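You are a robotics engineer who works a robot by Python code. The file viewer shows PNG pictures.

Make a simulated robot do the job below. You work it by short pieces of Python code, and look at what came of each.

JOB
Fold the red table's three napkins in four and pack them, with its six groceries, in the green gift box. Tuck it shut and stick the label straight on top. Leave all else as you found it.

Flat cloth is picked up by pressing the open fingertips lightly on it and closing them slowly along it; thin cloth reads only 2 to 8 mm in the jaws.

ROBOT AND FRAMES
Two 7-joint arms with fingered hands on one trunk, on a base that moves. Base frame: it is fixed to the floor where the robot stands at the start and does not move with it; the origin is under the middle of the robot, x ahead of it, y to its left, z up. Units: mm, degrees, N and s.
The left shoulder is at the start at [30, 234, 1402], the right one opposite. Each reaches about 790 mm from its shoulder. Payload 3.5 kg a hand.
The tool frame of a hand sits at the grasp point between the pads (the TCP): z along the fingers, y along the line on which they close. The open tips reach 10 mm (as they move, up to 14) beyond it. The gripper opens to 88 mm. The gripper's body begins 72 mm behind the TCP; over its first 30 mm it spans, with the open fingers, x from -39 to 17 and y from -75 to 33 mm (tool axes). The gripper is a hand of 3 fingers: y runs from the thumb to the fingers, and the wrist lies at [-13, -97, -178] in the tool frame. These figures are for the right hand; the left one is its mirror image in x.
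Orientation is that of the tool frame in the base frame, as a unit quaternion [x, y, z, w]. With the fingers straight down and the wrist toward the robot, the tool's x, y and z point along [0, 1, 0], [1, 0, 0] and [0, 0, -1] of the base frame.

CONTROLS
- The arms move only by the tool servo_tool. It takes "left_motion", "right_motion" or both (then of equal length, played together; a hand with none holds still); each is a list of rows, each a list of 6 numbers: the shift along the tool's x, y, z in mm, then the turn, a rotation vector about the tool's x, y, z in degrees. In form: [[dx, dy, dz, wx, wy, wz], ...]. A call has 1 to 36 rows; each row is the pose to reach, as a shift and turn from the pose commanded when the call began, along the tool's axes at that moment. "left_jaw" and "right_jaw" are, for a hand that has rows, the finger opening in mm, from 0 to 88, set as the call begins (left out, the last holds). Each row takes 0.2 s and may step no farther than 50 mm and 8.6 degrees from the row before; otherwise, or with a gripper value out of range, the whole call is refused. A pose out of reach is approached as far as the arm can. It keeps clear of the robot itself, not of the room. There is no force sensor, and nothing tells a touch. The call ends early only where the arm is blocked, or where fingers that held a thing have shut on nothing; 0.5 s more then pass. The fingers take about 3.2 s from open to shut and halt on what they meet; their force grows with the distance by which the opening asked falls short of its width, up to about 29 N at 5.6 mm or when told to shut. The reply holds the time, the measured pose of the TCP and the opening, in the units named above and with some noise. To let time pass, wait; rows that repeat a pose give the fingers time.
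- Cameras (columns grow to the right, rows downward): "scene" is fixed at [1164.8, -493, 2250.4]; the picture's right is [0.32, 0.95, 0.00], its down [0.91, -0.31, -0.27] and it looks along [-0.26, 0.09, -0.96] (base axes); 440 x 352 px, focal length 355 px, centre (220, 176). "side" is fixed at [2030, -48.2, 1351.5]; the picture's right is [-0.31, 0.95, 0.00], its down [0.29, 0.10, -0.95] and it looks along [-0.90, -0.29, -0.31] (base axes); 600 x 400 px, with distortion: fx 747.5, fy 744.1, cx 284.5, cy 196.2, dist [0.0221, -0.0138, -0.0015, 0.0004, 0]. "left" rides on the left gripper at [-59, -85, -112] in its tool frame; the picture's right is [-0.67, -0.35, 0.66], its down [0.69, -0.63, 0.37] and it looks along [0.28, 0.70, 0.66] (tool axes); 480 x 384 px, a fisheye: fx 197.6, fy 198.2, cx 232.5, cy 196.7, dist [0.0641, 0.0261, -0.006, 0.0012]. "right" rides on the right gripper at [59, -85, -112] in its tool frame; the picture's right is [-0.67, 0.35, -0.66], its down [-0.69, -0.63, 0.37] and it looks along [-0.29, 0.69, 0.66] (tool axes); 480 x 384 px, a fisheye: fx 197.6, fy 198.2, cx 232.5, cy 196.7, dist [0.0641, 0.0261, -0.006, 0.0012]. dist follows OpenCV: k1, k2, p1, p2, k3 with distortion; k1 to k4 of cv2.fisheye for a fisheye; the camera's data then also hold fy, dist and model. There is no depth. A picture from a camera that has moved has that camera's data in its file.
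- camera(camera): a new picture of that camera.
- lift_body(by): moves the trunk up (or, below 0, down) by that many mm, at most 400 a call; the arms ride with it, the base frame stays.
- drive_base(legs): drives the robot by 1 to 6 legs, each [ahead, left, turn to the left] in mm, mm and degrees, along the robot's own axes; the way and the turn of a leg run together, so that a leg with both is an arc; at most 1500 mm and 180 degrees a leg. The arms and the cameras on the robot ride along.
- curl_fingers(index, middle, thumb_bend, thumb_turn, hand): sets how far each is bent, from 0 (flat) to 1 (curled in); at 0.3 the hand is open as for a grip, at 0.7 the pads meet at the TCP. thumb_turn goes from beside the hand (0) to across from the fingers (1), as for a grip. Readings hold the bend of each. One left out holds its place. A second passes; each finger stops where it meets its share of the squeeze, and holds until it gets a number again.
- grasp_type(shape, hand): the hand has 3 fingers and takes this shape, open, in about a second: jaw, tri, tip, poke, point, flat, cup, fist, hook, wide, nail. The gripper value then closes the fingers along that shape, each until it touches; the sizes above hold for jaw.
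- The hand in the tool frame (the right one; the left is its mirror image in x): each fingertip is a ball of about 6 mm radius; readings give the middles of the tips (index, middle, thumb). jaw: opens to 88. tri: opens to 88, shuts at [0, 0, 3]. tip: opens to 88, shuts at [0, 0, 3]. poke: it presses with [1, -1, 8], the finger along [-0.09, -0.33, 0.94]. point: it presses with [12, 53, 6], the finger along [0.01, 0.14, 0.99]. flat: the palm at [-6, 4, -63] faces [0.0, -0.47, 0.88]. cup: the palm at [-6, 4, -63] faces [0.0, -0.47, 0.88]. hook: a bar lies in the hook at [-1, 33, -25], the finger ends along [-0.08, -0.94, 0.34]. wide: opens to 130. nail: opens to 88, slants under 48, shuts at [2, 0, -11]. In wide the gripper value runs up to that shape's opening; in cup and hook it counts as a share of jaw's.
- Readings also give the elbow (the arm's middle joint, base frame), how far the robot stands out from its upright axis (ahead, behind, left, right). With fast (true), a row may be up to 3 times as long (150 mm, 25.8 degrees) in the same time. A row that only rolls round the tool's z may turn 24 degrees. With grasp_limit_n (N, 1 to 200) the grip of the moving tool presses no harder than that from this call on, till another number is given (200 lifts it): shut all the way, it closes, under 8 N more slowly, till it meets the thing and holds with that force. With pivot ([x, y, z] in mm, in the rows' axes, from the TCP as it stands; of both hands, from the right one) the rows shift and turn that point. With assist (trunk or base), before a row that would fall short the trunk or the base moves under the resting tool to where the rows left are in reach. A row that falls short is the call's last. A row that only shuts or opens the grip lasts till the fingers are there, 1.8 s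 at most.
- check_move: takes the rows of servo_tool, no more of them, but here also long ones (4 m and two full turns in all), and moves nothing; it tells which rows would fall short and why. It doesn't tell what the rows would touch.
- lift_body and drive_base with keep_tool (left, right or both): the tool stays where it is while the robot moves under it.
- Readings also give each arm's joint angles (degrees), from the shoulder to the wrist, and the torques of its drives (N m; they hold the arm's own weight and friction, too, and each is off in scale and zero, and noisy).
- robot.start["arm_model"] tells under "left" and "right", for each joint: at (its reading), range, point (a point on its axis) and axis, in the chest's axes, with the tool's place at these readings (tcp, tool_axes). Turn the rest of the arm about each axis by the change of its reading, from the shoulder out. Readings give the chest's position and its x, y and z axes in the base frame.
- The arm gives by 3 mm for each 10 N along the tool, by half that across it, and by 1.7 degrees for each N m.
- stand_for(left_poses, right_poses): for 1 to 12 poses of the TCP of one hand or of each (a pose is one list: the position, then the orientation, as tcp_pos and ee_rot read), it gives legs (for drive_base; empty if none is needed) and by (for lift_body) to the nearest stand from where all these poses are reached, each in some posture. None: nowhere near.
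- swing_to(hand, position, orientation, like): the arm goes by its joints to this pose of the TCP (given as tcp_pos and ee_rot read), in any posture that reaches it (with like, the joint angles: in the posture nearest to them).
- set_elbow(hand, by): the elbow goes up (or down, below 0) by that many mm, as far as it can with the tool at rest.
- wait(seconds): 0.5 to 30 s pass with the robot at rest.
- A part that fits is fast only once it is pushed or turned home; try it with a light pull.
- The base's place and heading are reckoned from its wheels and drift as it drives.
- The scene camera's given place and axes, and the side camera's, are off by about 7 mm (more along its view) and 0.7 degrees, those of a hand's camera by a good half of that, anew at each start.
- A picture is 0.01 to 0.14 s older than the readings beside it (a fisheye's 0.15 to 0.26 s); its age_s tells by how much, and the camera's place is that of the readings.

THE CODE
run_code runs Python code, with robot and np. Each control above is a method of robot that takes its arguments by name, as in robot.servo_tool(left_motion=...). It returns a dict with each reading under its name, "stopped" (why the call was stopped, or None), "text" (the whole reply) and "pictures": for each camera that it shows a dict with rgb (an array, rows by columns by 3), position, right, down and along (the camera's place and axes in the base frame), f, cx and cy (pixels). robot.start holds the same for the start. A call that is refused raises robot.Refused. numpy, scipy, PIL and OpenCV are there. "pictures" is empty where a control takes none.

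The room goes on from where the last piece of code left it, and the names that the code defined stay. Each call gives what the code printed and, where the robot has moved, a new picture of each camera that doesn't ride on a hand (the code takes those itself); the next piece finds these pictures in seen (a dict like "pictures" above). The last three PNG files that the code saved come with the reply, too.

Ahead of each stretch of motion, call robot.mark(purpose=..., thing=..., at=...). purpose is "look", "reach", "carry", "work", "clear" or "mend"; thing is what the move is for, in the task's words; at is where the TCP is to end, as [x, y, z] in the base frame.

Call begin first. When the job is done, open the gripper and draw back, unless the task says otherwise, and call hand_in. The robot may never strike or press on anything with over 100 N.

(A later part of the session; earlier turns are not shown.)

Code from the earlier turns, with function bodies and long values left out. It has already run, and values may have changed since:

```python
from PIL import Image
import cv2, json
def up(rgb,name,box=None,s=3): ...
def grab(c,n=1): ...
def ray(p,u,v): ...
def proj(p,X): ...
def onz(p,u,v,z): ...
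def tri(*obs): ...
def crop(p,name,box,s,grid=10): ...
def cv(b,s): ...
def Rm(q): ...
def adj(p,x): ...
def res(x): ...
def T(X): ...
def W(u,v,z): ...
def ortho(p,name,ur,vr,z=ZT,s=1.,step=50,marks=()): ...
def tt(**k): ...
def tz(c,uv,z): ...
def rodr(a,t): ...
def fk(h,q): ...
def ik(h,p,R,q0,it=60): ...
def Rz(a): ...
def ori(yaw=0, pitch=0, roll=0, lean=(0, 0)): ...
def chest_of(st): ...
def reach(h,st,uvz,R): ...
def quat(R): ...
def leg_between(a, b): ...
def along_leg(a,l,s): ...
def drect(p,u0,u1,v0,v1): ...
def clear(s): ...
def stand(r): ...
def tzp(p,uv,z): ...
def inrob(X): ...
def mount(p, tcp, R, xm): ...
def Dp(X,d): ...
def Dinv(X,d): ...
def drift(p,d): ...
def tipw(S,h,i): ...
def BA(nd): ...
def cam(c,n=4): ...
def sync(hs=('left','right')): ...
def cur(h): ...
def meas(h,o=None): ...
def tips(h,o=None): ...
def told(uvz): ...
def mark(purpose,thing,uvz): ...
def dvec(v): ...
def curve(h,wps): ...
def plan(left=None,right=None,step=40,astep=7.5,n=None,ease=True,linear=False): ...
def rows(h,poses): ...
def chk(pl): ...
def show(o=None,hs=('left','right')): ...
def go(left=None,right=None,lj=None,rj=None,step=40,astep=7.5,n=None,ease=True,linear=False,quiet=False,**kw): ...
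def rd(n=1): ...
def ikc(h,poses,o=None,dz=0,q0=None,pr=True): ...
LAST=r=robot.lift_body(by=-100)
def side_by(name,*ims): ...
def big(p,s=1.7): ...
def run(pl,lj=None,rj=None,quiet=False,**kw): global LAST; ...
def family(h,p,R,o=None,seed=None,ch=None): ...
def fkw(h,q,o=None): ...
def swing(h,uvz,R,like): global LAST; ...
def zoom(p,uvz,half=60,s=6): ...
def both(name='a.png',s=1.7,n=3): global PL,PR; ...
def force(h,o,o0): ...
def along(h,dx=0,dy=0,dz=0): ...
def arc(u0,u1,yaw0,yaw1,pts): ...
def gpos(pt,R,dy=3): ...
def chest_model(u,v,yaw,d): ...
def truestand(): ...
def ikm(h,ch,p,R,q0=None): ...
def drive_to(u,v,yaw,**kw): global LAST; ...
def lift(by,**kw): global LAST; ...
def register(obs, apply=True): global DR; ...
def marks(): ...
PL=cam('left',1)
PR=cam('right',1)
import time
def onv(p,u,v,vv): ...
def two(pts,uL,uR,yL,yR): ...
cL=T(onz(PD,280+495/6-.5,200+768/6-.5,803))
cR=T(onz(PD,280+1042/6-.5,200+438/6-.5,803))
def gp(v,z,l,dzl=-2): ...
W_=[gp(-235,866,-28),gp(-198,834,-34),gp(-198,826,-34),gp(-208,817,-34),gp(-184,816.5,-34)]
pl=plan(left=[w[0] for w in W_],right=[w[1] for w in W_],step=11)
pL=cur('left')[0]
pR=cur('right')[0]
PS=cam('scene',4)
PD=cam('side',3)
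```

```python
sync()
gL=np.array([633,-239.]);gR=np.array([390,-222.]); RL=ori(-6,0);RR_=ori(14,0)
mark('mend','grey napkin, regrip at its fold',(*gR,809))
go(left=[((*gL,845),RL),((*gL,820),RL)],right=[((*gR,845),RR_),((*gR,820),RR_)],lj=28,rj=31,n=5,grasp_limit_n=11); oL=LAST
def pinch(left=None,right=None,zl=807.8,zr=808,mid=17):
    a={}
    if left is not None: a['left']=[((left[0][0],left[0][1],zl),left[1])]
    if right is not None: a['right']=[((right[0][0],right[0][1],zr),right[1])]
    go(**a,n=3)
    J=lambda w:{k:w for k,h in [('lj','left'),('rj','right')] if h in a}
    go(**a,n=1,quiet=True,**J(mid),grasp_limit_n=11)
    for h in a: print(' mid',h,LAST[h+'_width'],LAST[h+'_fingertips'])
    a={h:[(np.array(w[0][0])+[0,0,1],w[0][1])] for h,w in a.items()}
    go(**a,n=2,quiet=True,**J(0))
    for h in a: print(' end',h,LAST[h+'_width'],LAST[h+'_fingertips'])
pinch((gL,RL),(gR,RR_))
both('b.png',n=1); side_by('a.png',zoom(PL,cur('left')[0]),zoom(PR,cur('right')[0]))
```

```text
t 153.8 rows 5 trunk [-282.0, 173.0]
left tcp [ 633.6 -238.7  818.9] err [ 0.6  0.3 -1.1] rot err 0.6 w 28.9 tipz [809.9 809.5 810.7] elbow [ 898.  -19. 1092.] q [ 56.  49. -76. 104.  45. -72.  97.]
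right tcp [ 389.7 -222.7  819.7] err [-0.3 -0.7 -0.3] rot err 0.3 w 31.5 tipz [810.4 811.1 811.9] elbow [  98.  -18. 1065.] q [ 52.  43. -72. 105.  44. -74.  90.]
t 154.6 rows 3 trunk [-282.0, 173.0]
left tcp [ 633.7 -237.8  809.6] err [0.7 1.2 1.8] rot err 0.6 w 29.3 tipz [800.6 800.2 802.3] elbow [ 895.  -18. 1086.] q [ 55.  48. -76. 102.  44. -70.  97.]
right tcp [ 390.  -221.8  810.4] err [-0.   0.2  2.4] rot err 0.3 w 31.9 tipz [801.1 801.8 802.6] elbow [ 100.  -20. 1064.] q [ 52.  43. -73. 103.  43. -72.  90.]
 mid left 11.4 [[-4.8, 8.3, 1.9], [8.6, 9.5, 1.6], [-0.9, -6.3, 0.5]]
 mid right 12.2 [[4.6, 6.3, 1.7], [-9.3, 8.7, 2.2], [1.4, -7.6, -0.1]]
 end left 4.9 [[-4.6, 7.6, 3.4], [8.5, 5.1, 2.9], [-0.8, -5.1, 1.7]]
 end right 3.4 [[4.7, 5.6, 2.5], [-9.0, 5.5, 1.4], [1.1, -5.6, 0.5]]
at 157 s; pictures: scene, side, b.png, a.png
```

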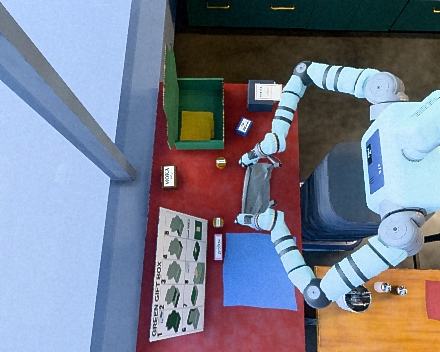

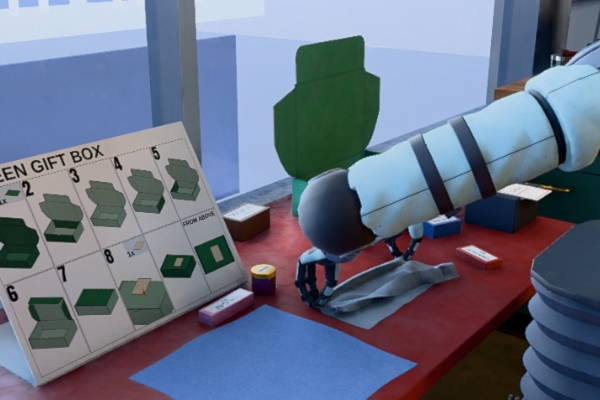

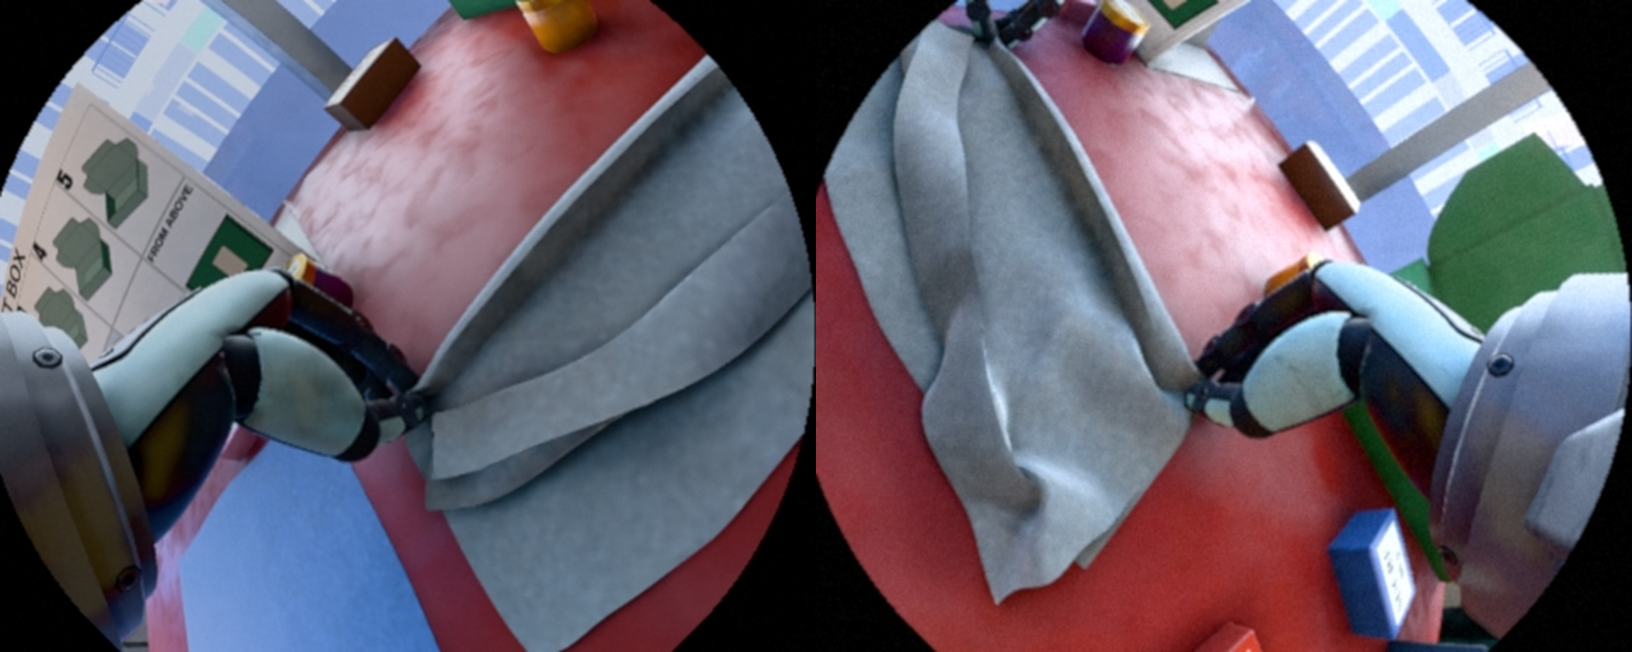

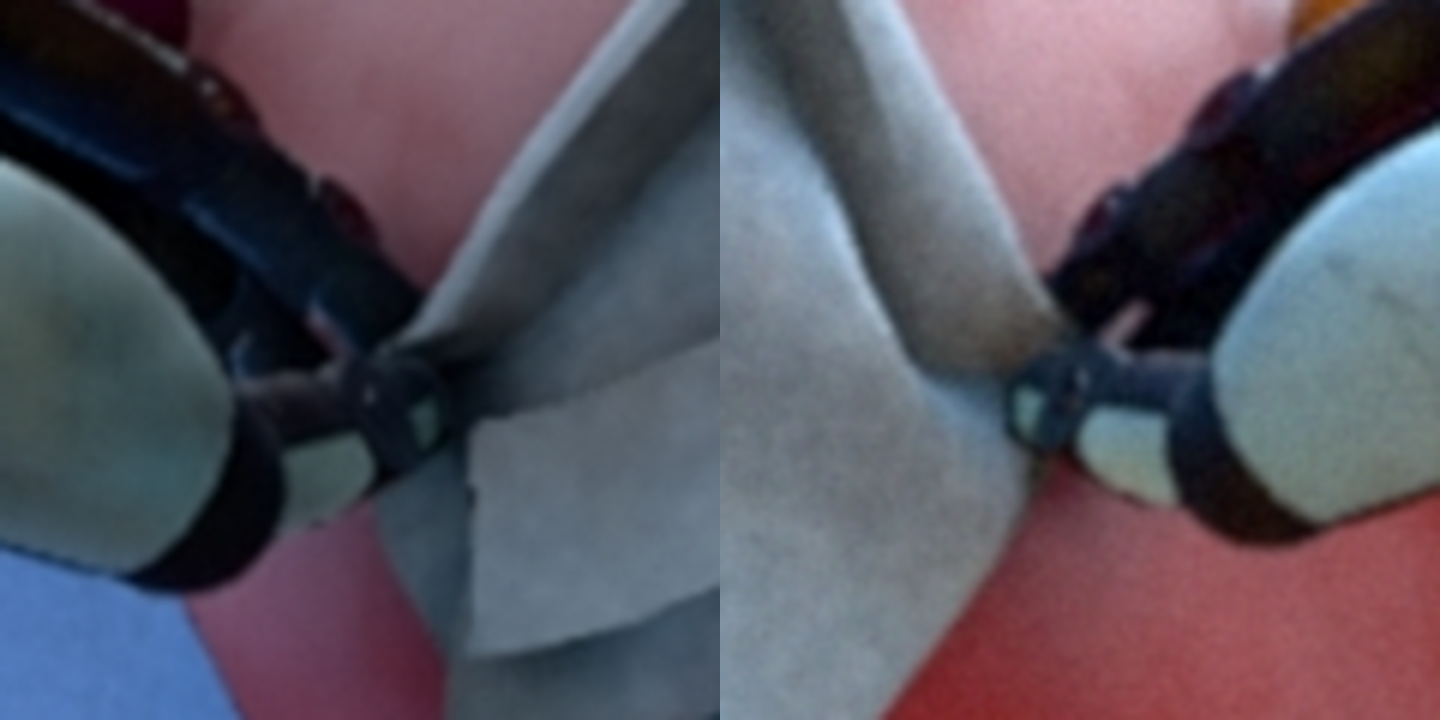

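```python
mark('mend','lift the grey napkin and lay it smooth',(388,-180,975))
go(left=[((632,-228,845),ori(-8)),((629,-180,975),ori(-18))],right=[((389,-214,845),ori(14)),((387,-180,975),ori(18))],step=26)
time.sleep(1.5)
both('b.png',n=1); PD=cam('side',2); crop(PD,'a.png',(290,130,490,330),6)
```

```text
t 159.5 rows 8 trunk [-282.0, 173.0]
left tcp [ 628.9 -179.6  974.5] err [-0.1  0.4 -0.5] rot err 0.2 w 4.2 tipz [966.  965.  966.8] elbow [ 944.   -8. 1190.] q [ 68.  66. -70. 131.  68. -81.  93.]
right tcp [ 387.6 -180.5  974.4] err [ 0.6 -0.5 -0.6] rot err 0.3 w 2.7 tipz [965.6 967.4 967.4] elbow [  64.  -33. 1151.] q [ 65.  55. -64. 128.  70. -93.  98.]
at 161 s; pictures: scene, side, b.png, a.png
```

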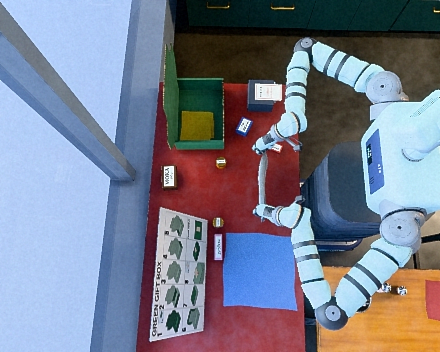

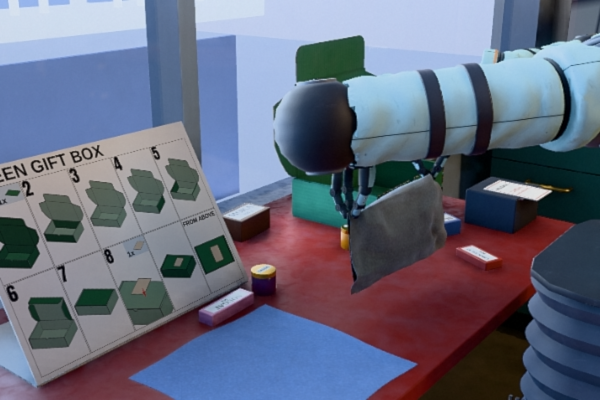

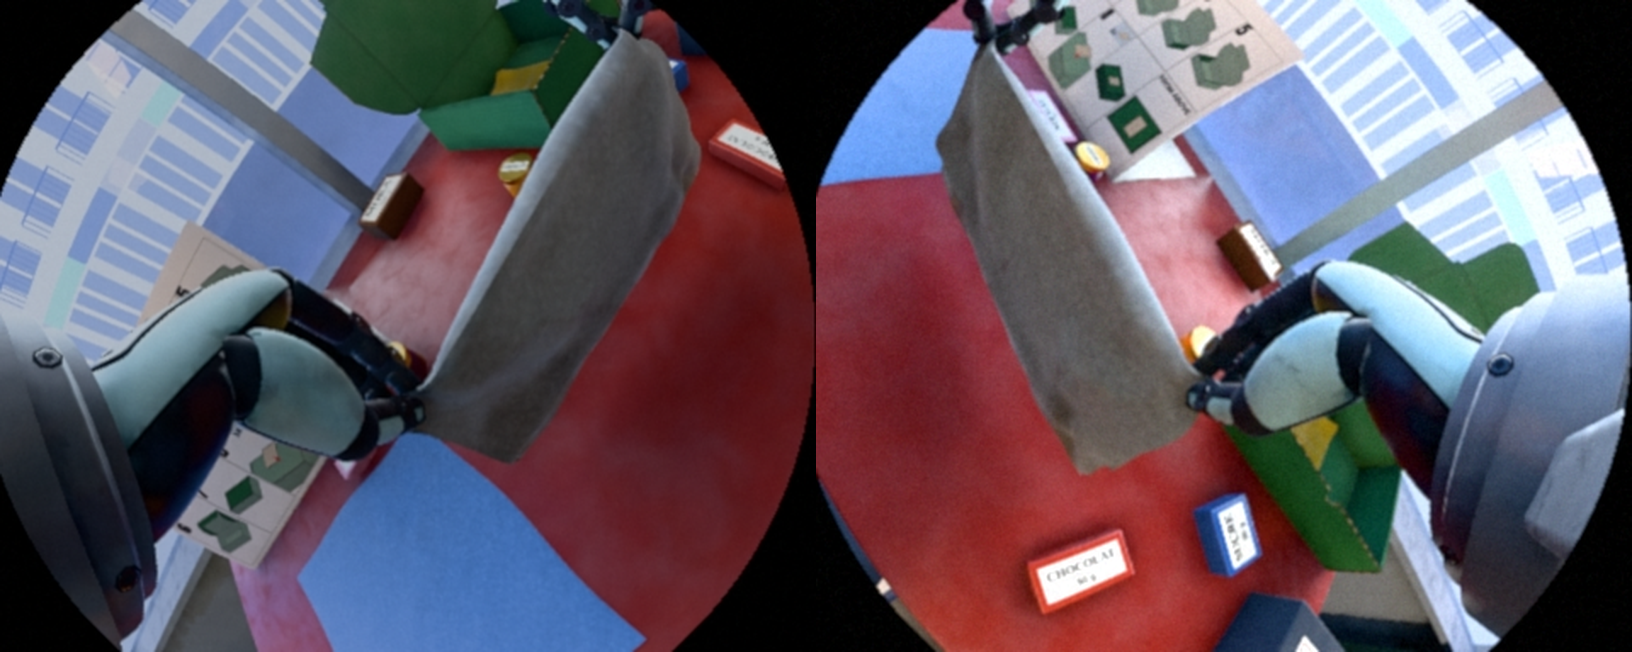

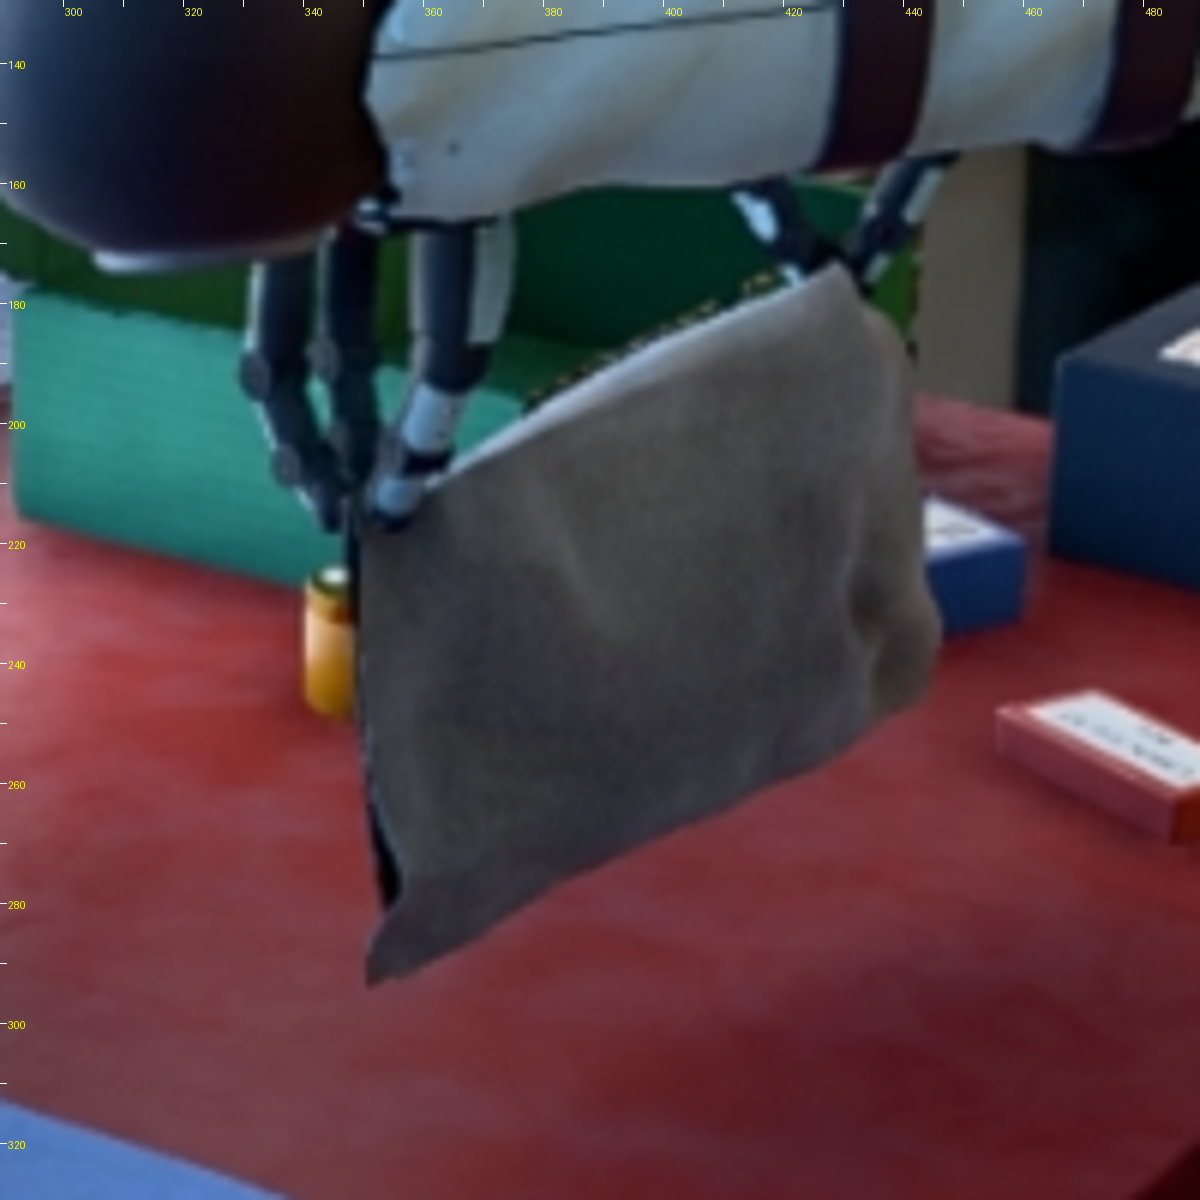

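```python
def lay_half(uL,uR,zc,v0=-262,v1=-135,name='napkin'):
    mark('work','lay the halved %s down'%name,(uR,v1,818))
    pl=plan(left=[((uL,v0+8,zc+28),ori(-16)),((uL,v0,zc+8),ori(-16)),((uL,v0+26,zc-20),ori(-16,lean=(5,0))),((uL,v1,818),ori(-20,lean=(15,0)))],right=[((uR,v0+8,zc+28),ori(16)),((uR,v0,zc+8),ori(16)),((uR,v0+26,zc-20),ori(16,lean=(5,0))),((uR,v1,818),ori(20,lean=(15,0)))],step=19); chk(pl); return pl
pl=lay_half(629,387,932,v0=-275,v1=-143,name='grey napkin'); 
```

```text
CHECK {'left': 17, 'right': 17} every row is in reach
left fingertips at the last pose, as now bent (base frame): [[996.0, -251.0, 816.0], [1007.0, -257.0, 816.0], [1006.0, -244.0, 815.0]]
right fingertips at the last pose, as now bent (base frame): [[781.0, -171.0, 815.0], [766.0, -168.0, 818.0], [775.0, -161.0, 816.0]]
at 161 s; pictures: scene, side
```

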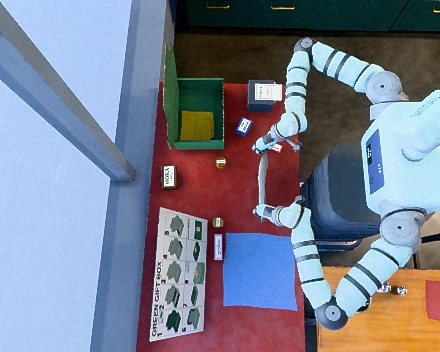

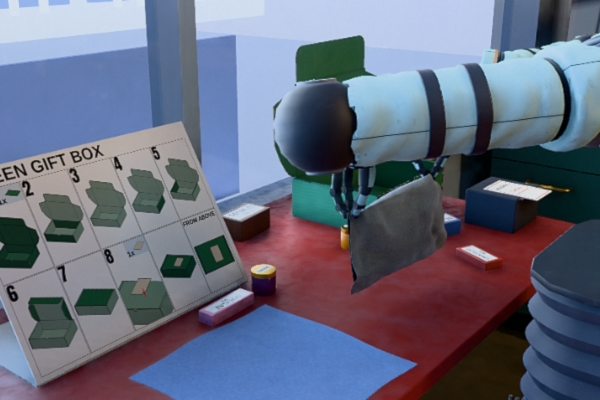

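```python
run(pl)
def release_half(name):
    mark('clear',name,(400,-170,900))
    pL=cur('left')[0];pR=cur('right')[0]
    go(left=[(pL+[1,2,1],None)],right=[(pR+[-1,2,1],None)],lj=30,rj=30,n=4,quiet=True)
    go(left=[(pL+[12,8,28],ori(-25,lean=(10,0))),((620,-140,905),ori(-58))],right=[(pR+[-10,8,28],ori(25,lean=(10,0))),((420,-200,905),ori(62))],step=30,lj=37,rj=37)
release_half('grey napkin')
both('b.png',n=2); PS=cam('scene',4); PD=cam('side',3); crop(PD,'a.png',(280,220,480,335),7)
side_by('c.png',*[ortho(p,None,(340,680),(-290,-100),z=804,s=2.7,step=20) for p in (PL,PR,PS)])
```

```text
t 164.4 rows 17 trunk [-282.0, 173.0]
left tcp [ 629.5 -141.9  817.4] err [ 0.5  1.1 -0.6] rot err 0.5 w 4.2 tipz [810.4 809.9 808.5] elbow [ 941.   53. 1056.] q [ 38.  55. -77. 125.  12. -74.  99.]
right tcp [ 386.8 -143.2  817.6] err [-0.2 -0.2 -0.4] rot err 0.2 w 2.7 tipz [809.5 812.6 809.5] elbow [  66.   42. 1027.] q [ 38.  47. -75. 122.  14. -80.  98.]
t 168.8 rows 8 trunk [-282.0, 173.0]
left tcp [ 620.2 -139.5  903.4] err [ 0.2  0.5 -1.6] rot err 0.3 w 35.0 tipz [893.4 894.9 894.8] elbow [ 948.   -6. 1213.] q [ 76.  69. -94. 125.  62. -36.  42.]
right tcp [ 420.5 -200.9  904.7] err [ 0.5 -0.9 -0.3] rot err 0.3 w 37.2 tipz [895.2 895.8 896.9] elbow [  85.  -56. 1192.] q [ 78.  54. -89. 108.  78. -38.  28.]
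at 169 s; pictures: scene, side, b.png, a.png, c.png
```

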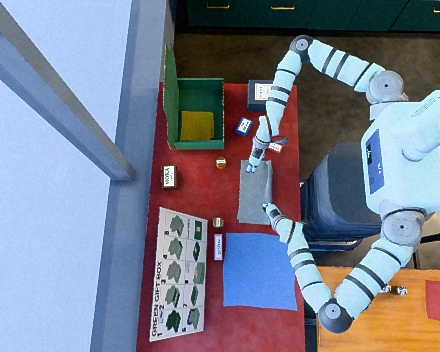

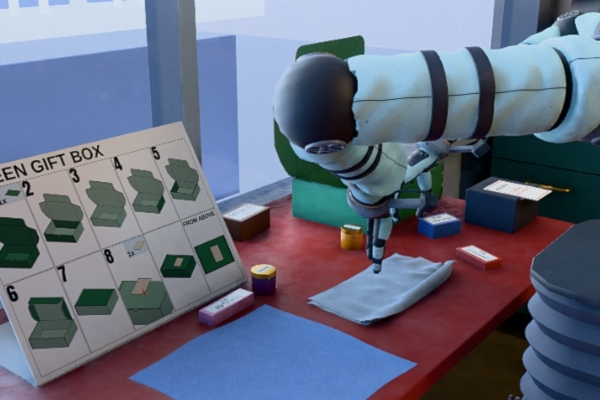

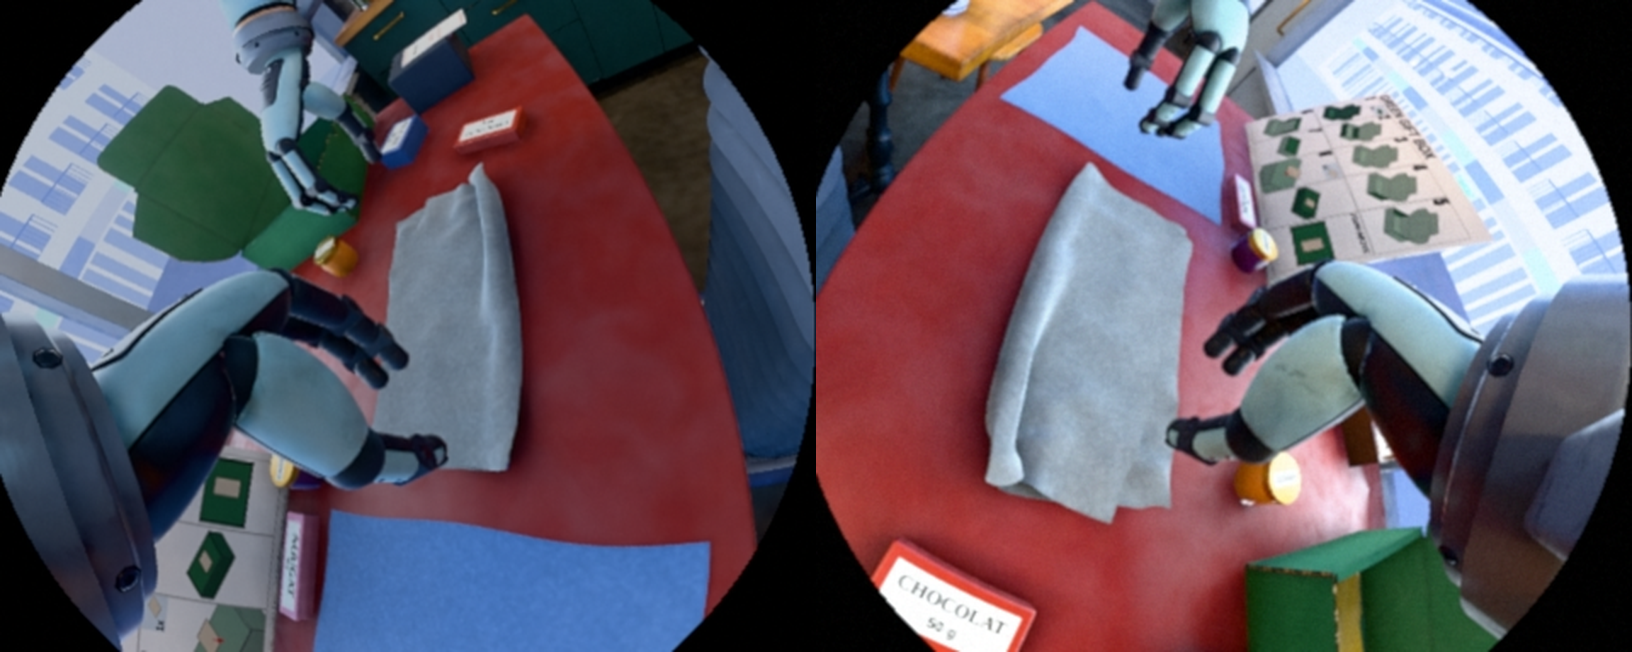

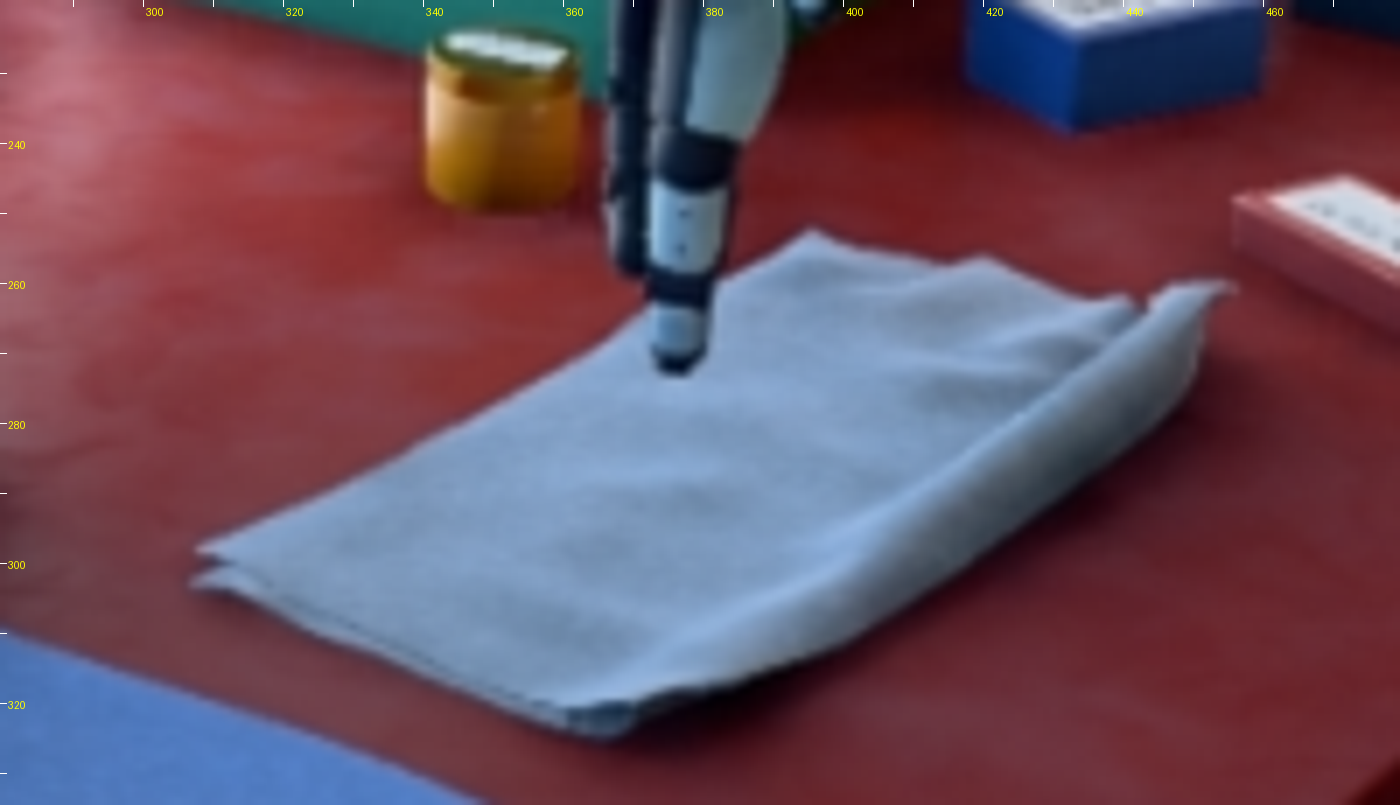

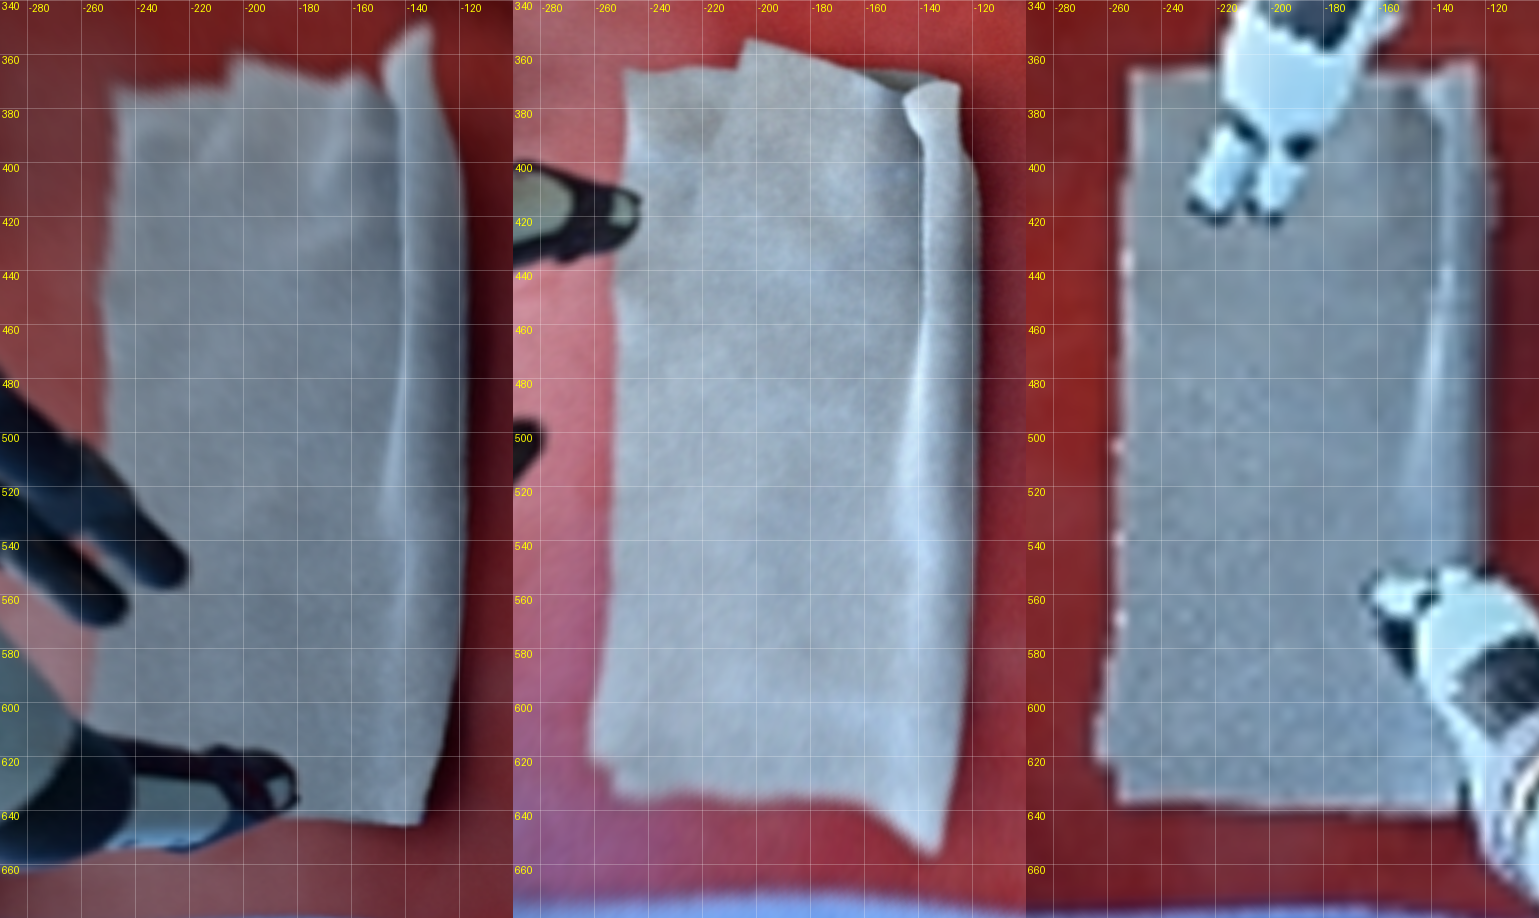

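```python
PR=cam('right',10);PL=cam('left',8)
def enh(im):
    a=np.array(im).astype(float); g=cv2.GaussianBlur(a,(0,0),25); return Image.fromarray(np.clip(g+(a-g)*3,0,255).astype(np.uint8))
side_by('a.png',enh(zoom(PR,(410,-200,805),70,6.5)),enh(zoom(PL,(410,-200,805),45,7)))
```

```text
at 169 s; pictures: a.png
```

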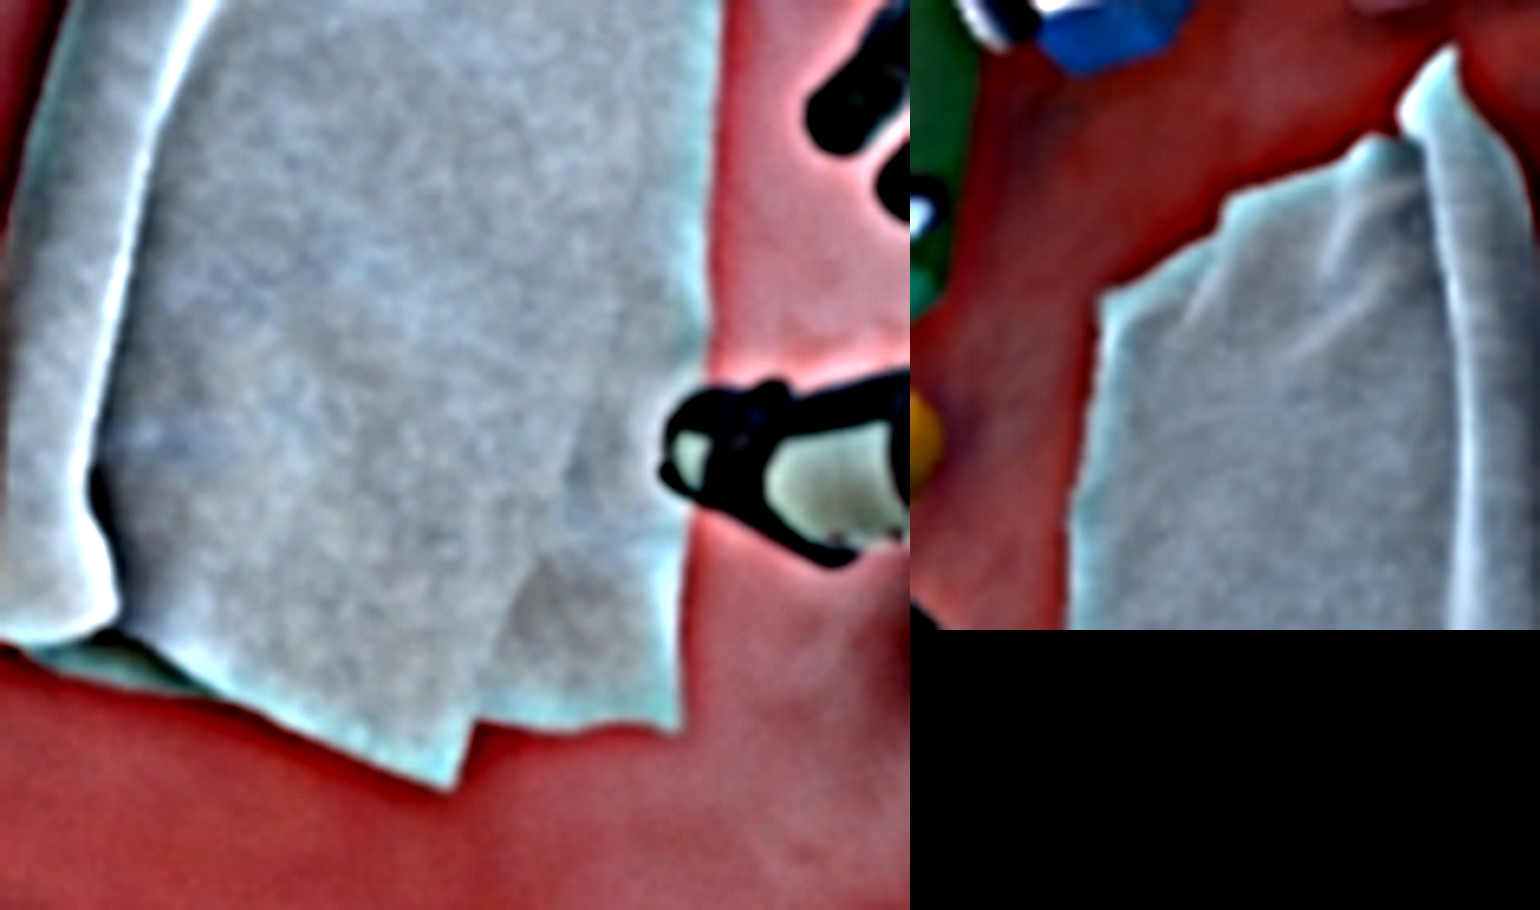

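```python
def tipto(h,i,pt,R,tip=None):
    t=np.array(LAST[h+'_fingertips'][i] if tip is None else tip); return np.array(pt,float)-dvec(R@t)
c0=proj(PR,W(410,-200,805)); b=(int(c0[0]-70),int(c0[1]-70))
cor=T(onz(PR,b[0]+455/6.5-.5,b[1]+792/6.5-.5,803)); cor2=T(onz(PR,b[0]+682/6.5-.5,b[1]+730/6.5-.5,803)); print(cor,cor2,T(onz(PR,b[0]+478/6.5-.5,b[1]+720/6.5-.5,803)))
Rt=ori(55,14)
mark('mend','grey napkin, square its top layer',tipto('right',2,(360,-201,808),Rt))
go(right=[(tipto('right',2,(cor[0]+5,cor[1]+3,818),Rt),Rt)],step=25); oL=LAST
PR=cam('right',4); print(np.round(tips('right'),1))
ortho(PR,'a.png',(330,420),(-270,-160),z=803,s=8,step=10,marks=marks())
```

```text
[ 353.50168346 -204.76270528  803.        ] [ 365.38138868 -250.21018021  803.        ] [ 365.80488482 -208.26049816  803.        ]
t 170.4 rows 5 trunk [-282.0, 173.0]
right tcp [ 377.4 -215.7  825.4] err [-1.2 -0.4 -0.5] rot err 0.6 w 37.2 tipz [821.5 822.6 811.7] elbow [  47.    0. 1106.] q [ 54.  56. -80. 102.  50. -19.  28.]
[[ 400.  -225.1  827.5]
 [ 392.3 -238.4  828.6]
 [ 357.2 -202.1  817.7]]
at 170 s; pictures: scene, side, a.png
```

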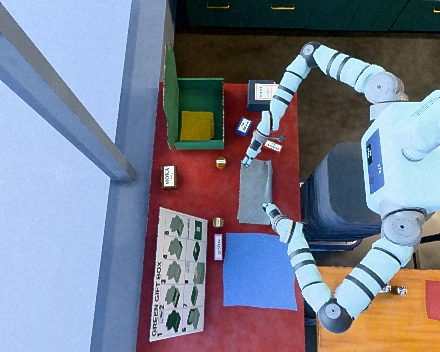

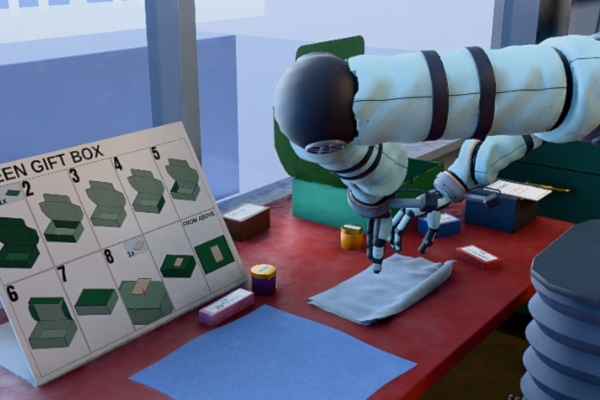

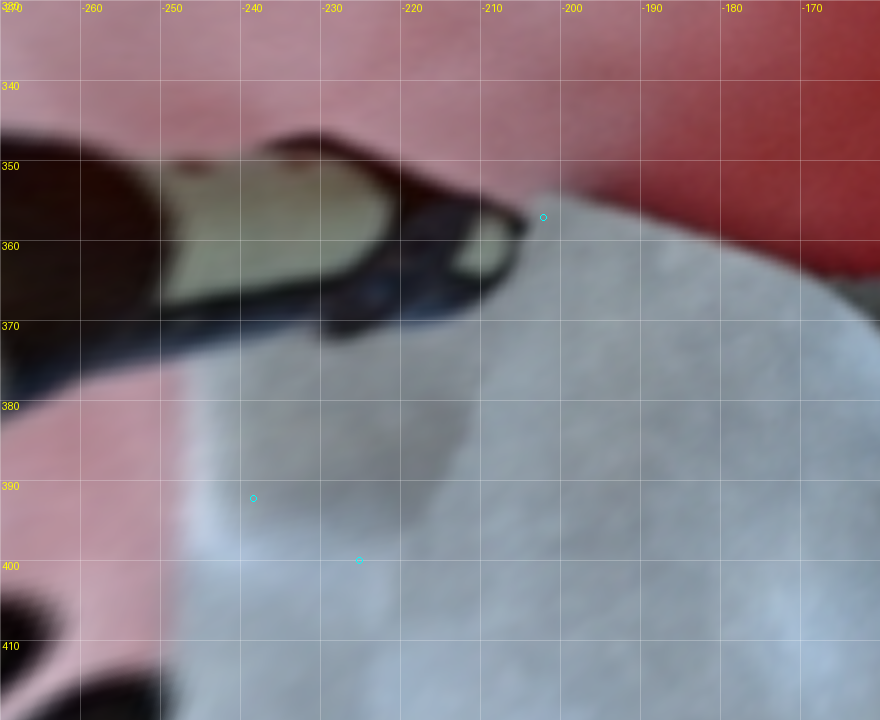

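```python
p=cur('right')[0]+[0.8,1.5,-12.3]
go(right=[(p,Rt)],n=3); print(force('right',LAST,oL),tips('right')[2])
go(right=[(p+[1,-44,0],Rt)],n=7); print(force('right',LAST,oL),tips('right')[2])
PR=cam('right',2); PL=cam('left',2); PS=cam('scene',4)
side_by('c.png',*[ortho(p,None,(340,680),(-290,-100),z=804,s=2.7,step=20) for p in (PL,PR,PS)]); enh(zoom(PR,(400,-210,805),90,5.5)).save('a.png')
```

```text
t 171.5 rows 3 trunk [-282.0, 173.0]
right tcp [ 379.2 -214.2  815.8] err [-0.2 -0.4  2.2] rot err 0.3 w 37.6 tipz [812.  813.1 802. ] elbow [5.000e+01 1.000e+00 1.099e+03] q [ 53.  55. -80. 100.  49. -18.  27.]
[ 1.1 -1.8  2.6] [ 359.10098583 -200.54082907  807.96897189]
t 173.4 rows 7 trunk [-282.0, 173.0]
right tcp [ 380.6 -257.2  816.6] err [0.2 0.7 3. ] rot err 0.5 w 35.7 tipz [812.8 813.8 802.3] elbow [  79.  -38. 1131.] q [ 66.  51. -93.  90.  58.  -7.  22.]
[-1.6  6.3  9.2] [ 361.82863075 -243.53252588  808.31610036]
at 174 s; pictures: scene, side, c.png, a.png
```

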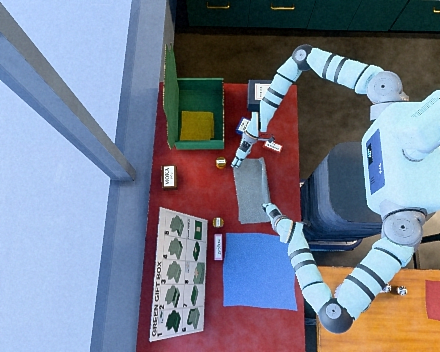

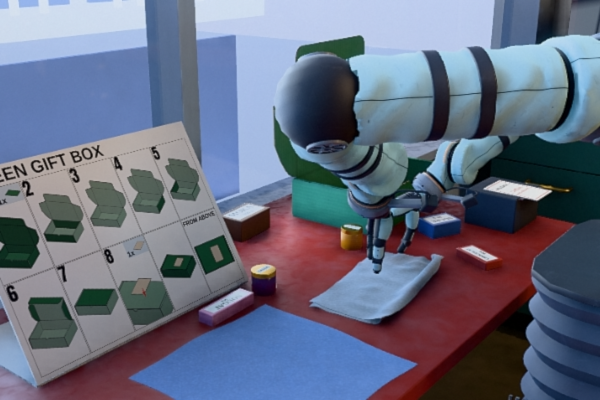

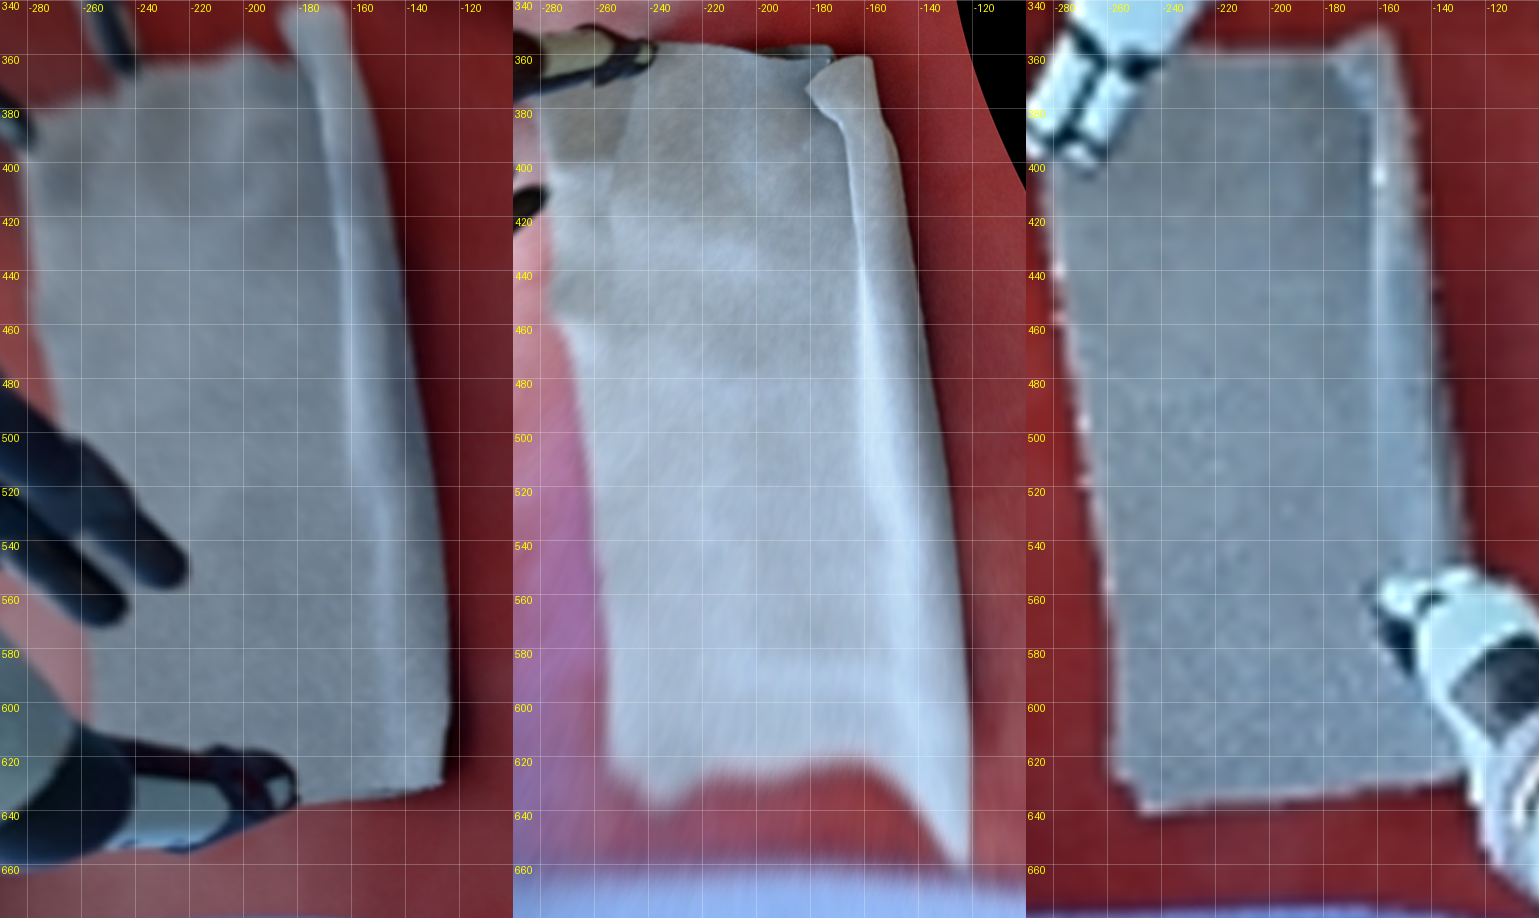

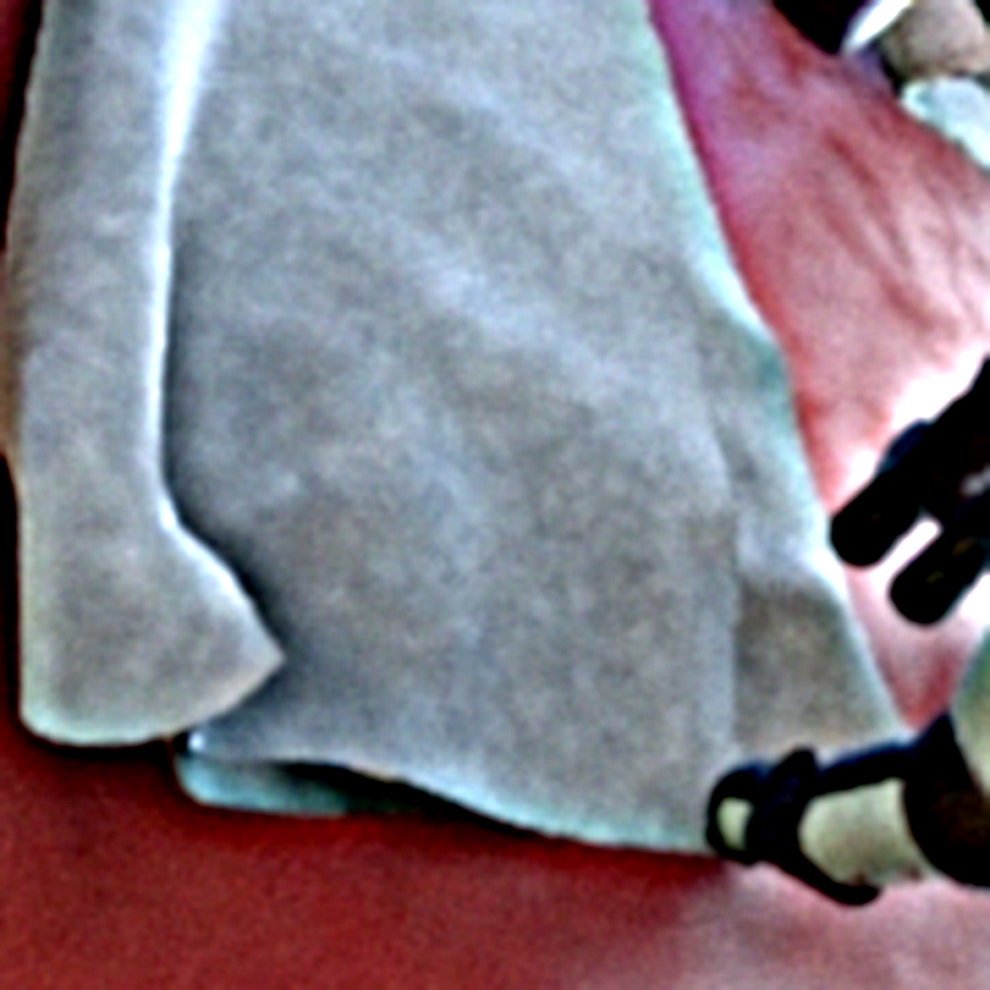

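```python
th=np.array(LAST['right_fingertips'][2]); p,R=cur('right'); thp=p+dvec(R@th)
Rp=ori(-75,-15); li=np.array(LAST['left_fingertips'][0]); pinL=tipto('left',0,(433,-269,805.8),Rp)
wr=[(thp-dvec(ori(y,14)@th),ori(y,14)) for y in (30,8,8)]
pl=plan(left=[((540,-225,890),ori(-68,-6)),(pinL+[8,0,35],Rp),(pinL+[0,0,10],Rp)],right=wr,step=30); chk(pl); run(pl)
PR=cam('right',3); PL=cam('left',3); side_by('c.png',*[ortho(p,None,(340,480),(-310,-200),z=803,s=6,step=10,marks=marks()) for p in (PL,PR)]); side_by('b.png',big(PL),big(PR))
```

```text
CHECK {'left': 10, 'right': 10} every row is in reach
left fingertips at the last pose, as now bent (base frame): [[776.0, -299.0, 814.0], [775.0, -314.0, 815.0], [822.0, -309.0, 828.0]]
right fingertips at the last pose, as now bent (base frame): [[711.0, -298.0, 816.0], [696.0, -296.0, 817.0], [716.0, -251.0, 805.0]]
t 176.7 rows 10 trunk [-282.0, 173.0]
left tcp [ 456.7 -269.   824.6] err [ 0.5 -0.2 -1.3] rot err 0.4 w 35.0 tipz [808.4 809.8 822.6] elbow [ 704.  -97. 1143.] q [ 82.  16. -94.  55. 115. -53. -11.]
right tcp [ 364.2 -268.3  816.5] err [-0.4 -1.   2.9] rot err 0.4 w 36.9 tipz [812.8 813.9 802.1] elbow [121.  60. 973.] q [ 30.  32. -45. 100.  19. -69.  73.]
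at 177 s; pictures: scene, side, c.png, b.png
```

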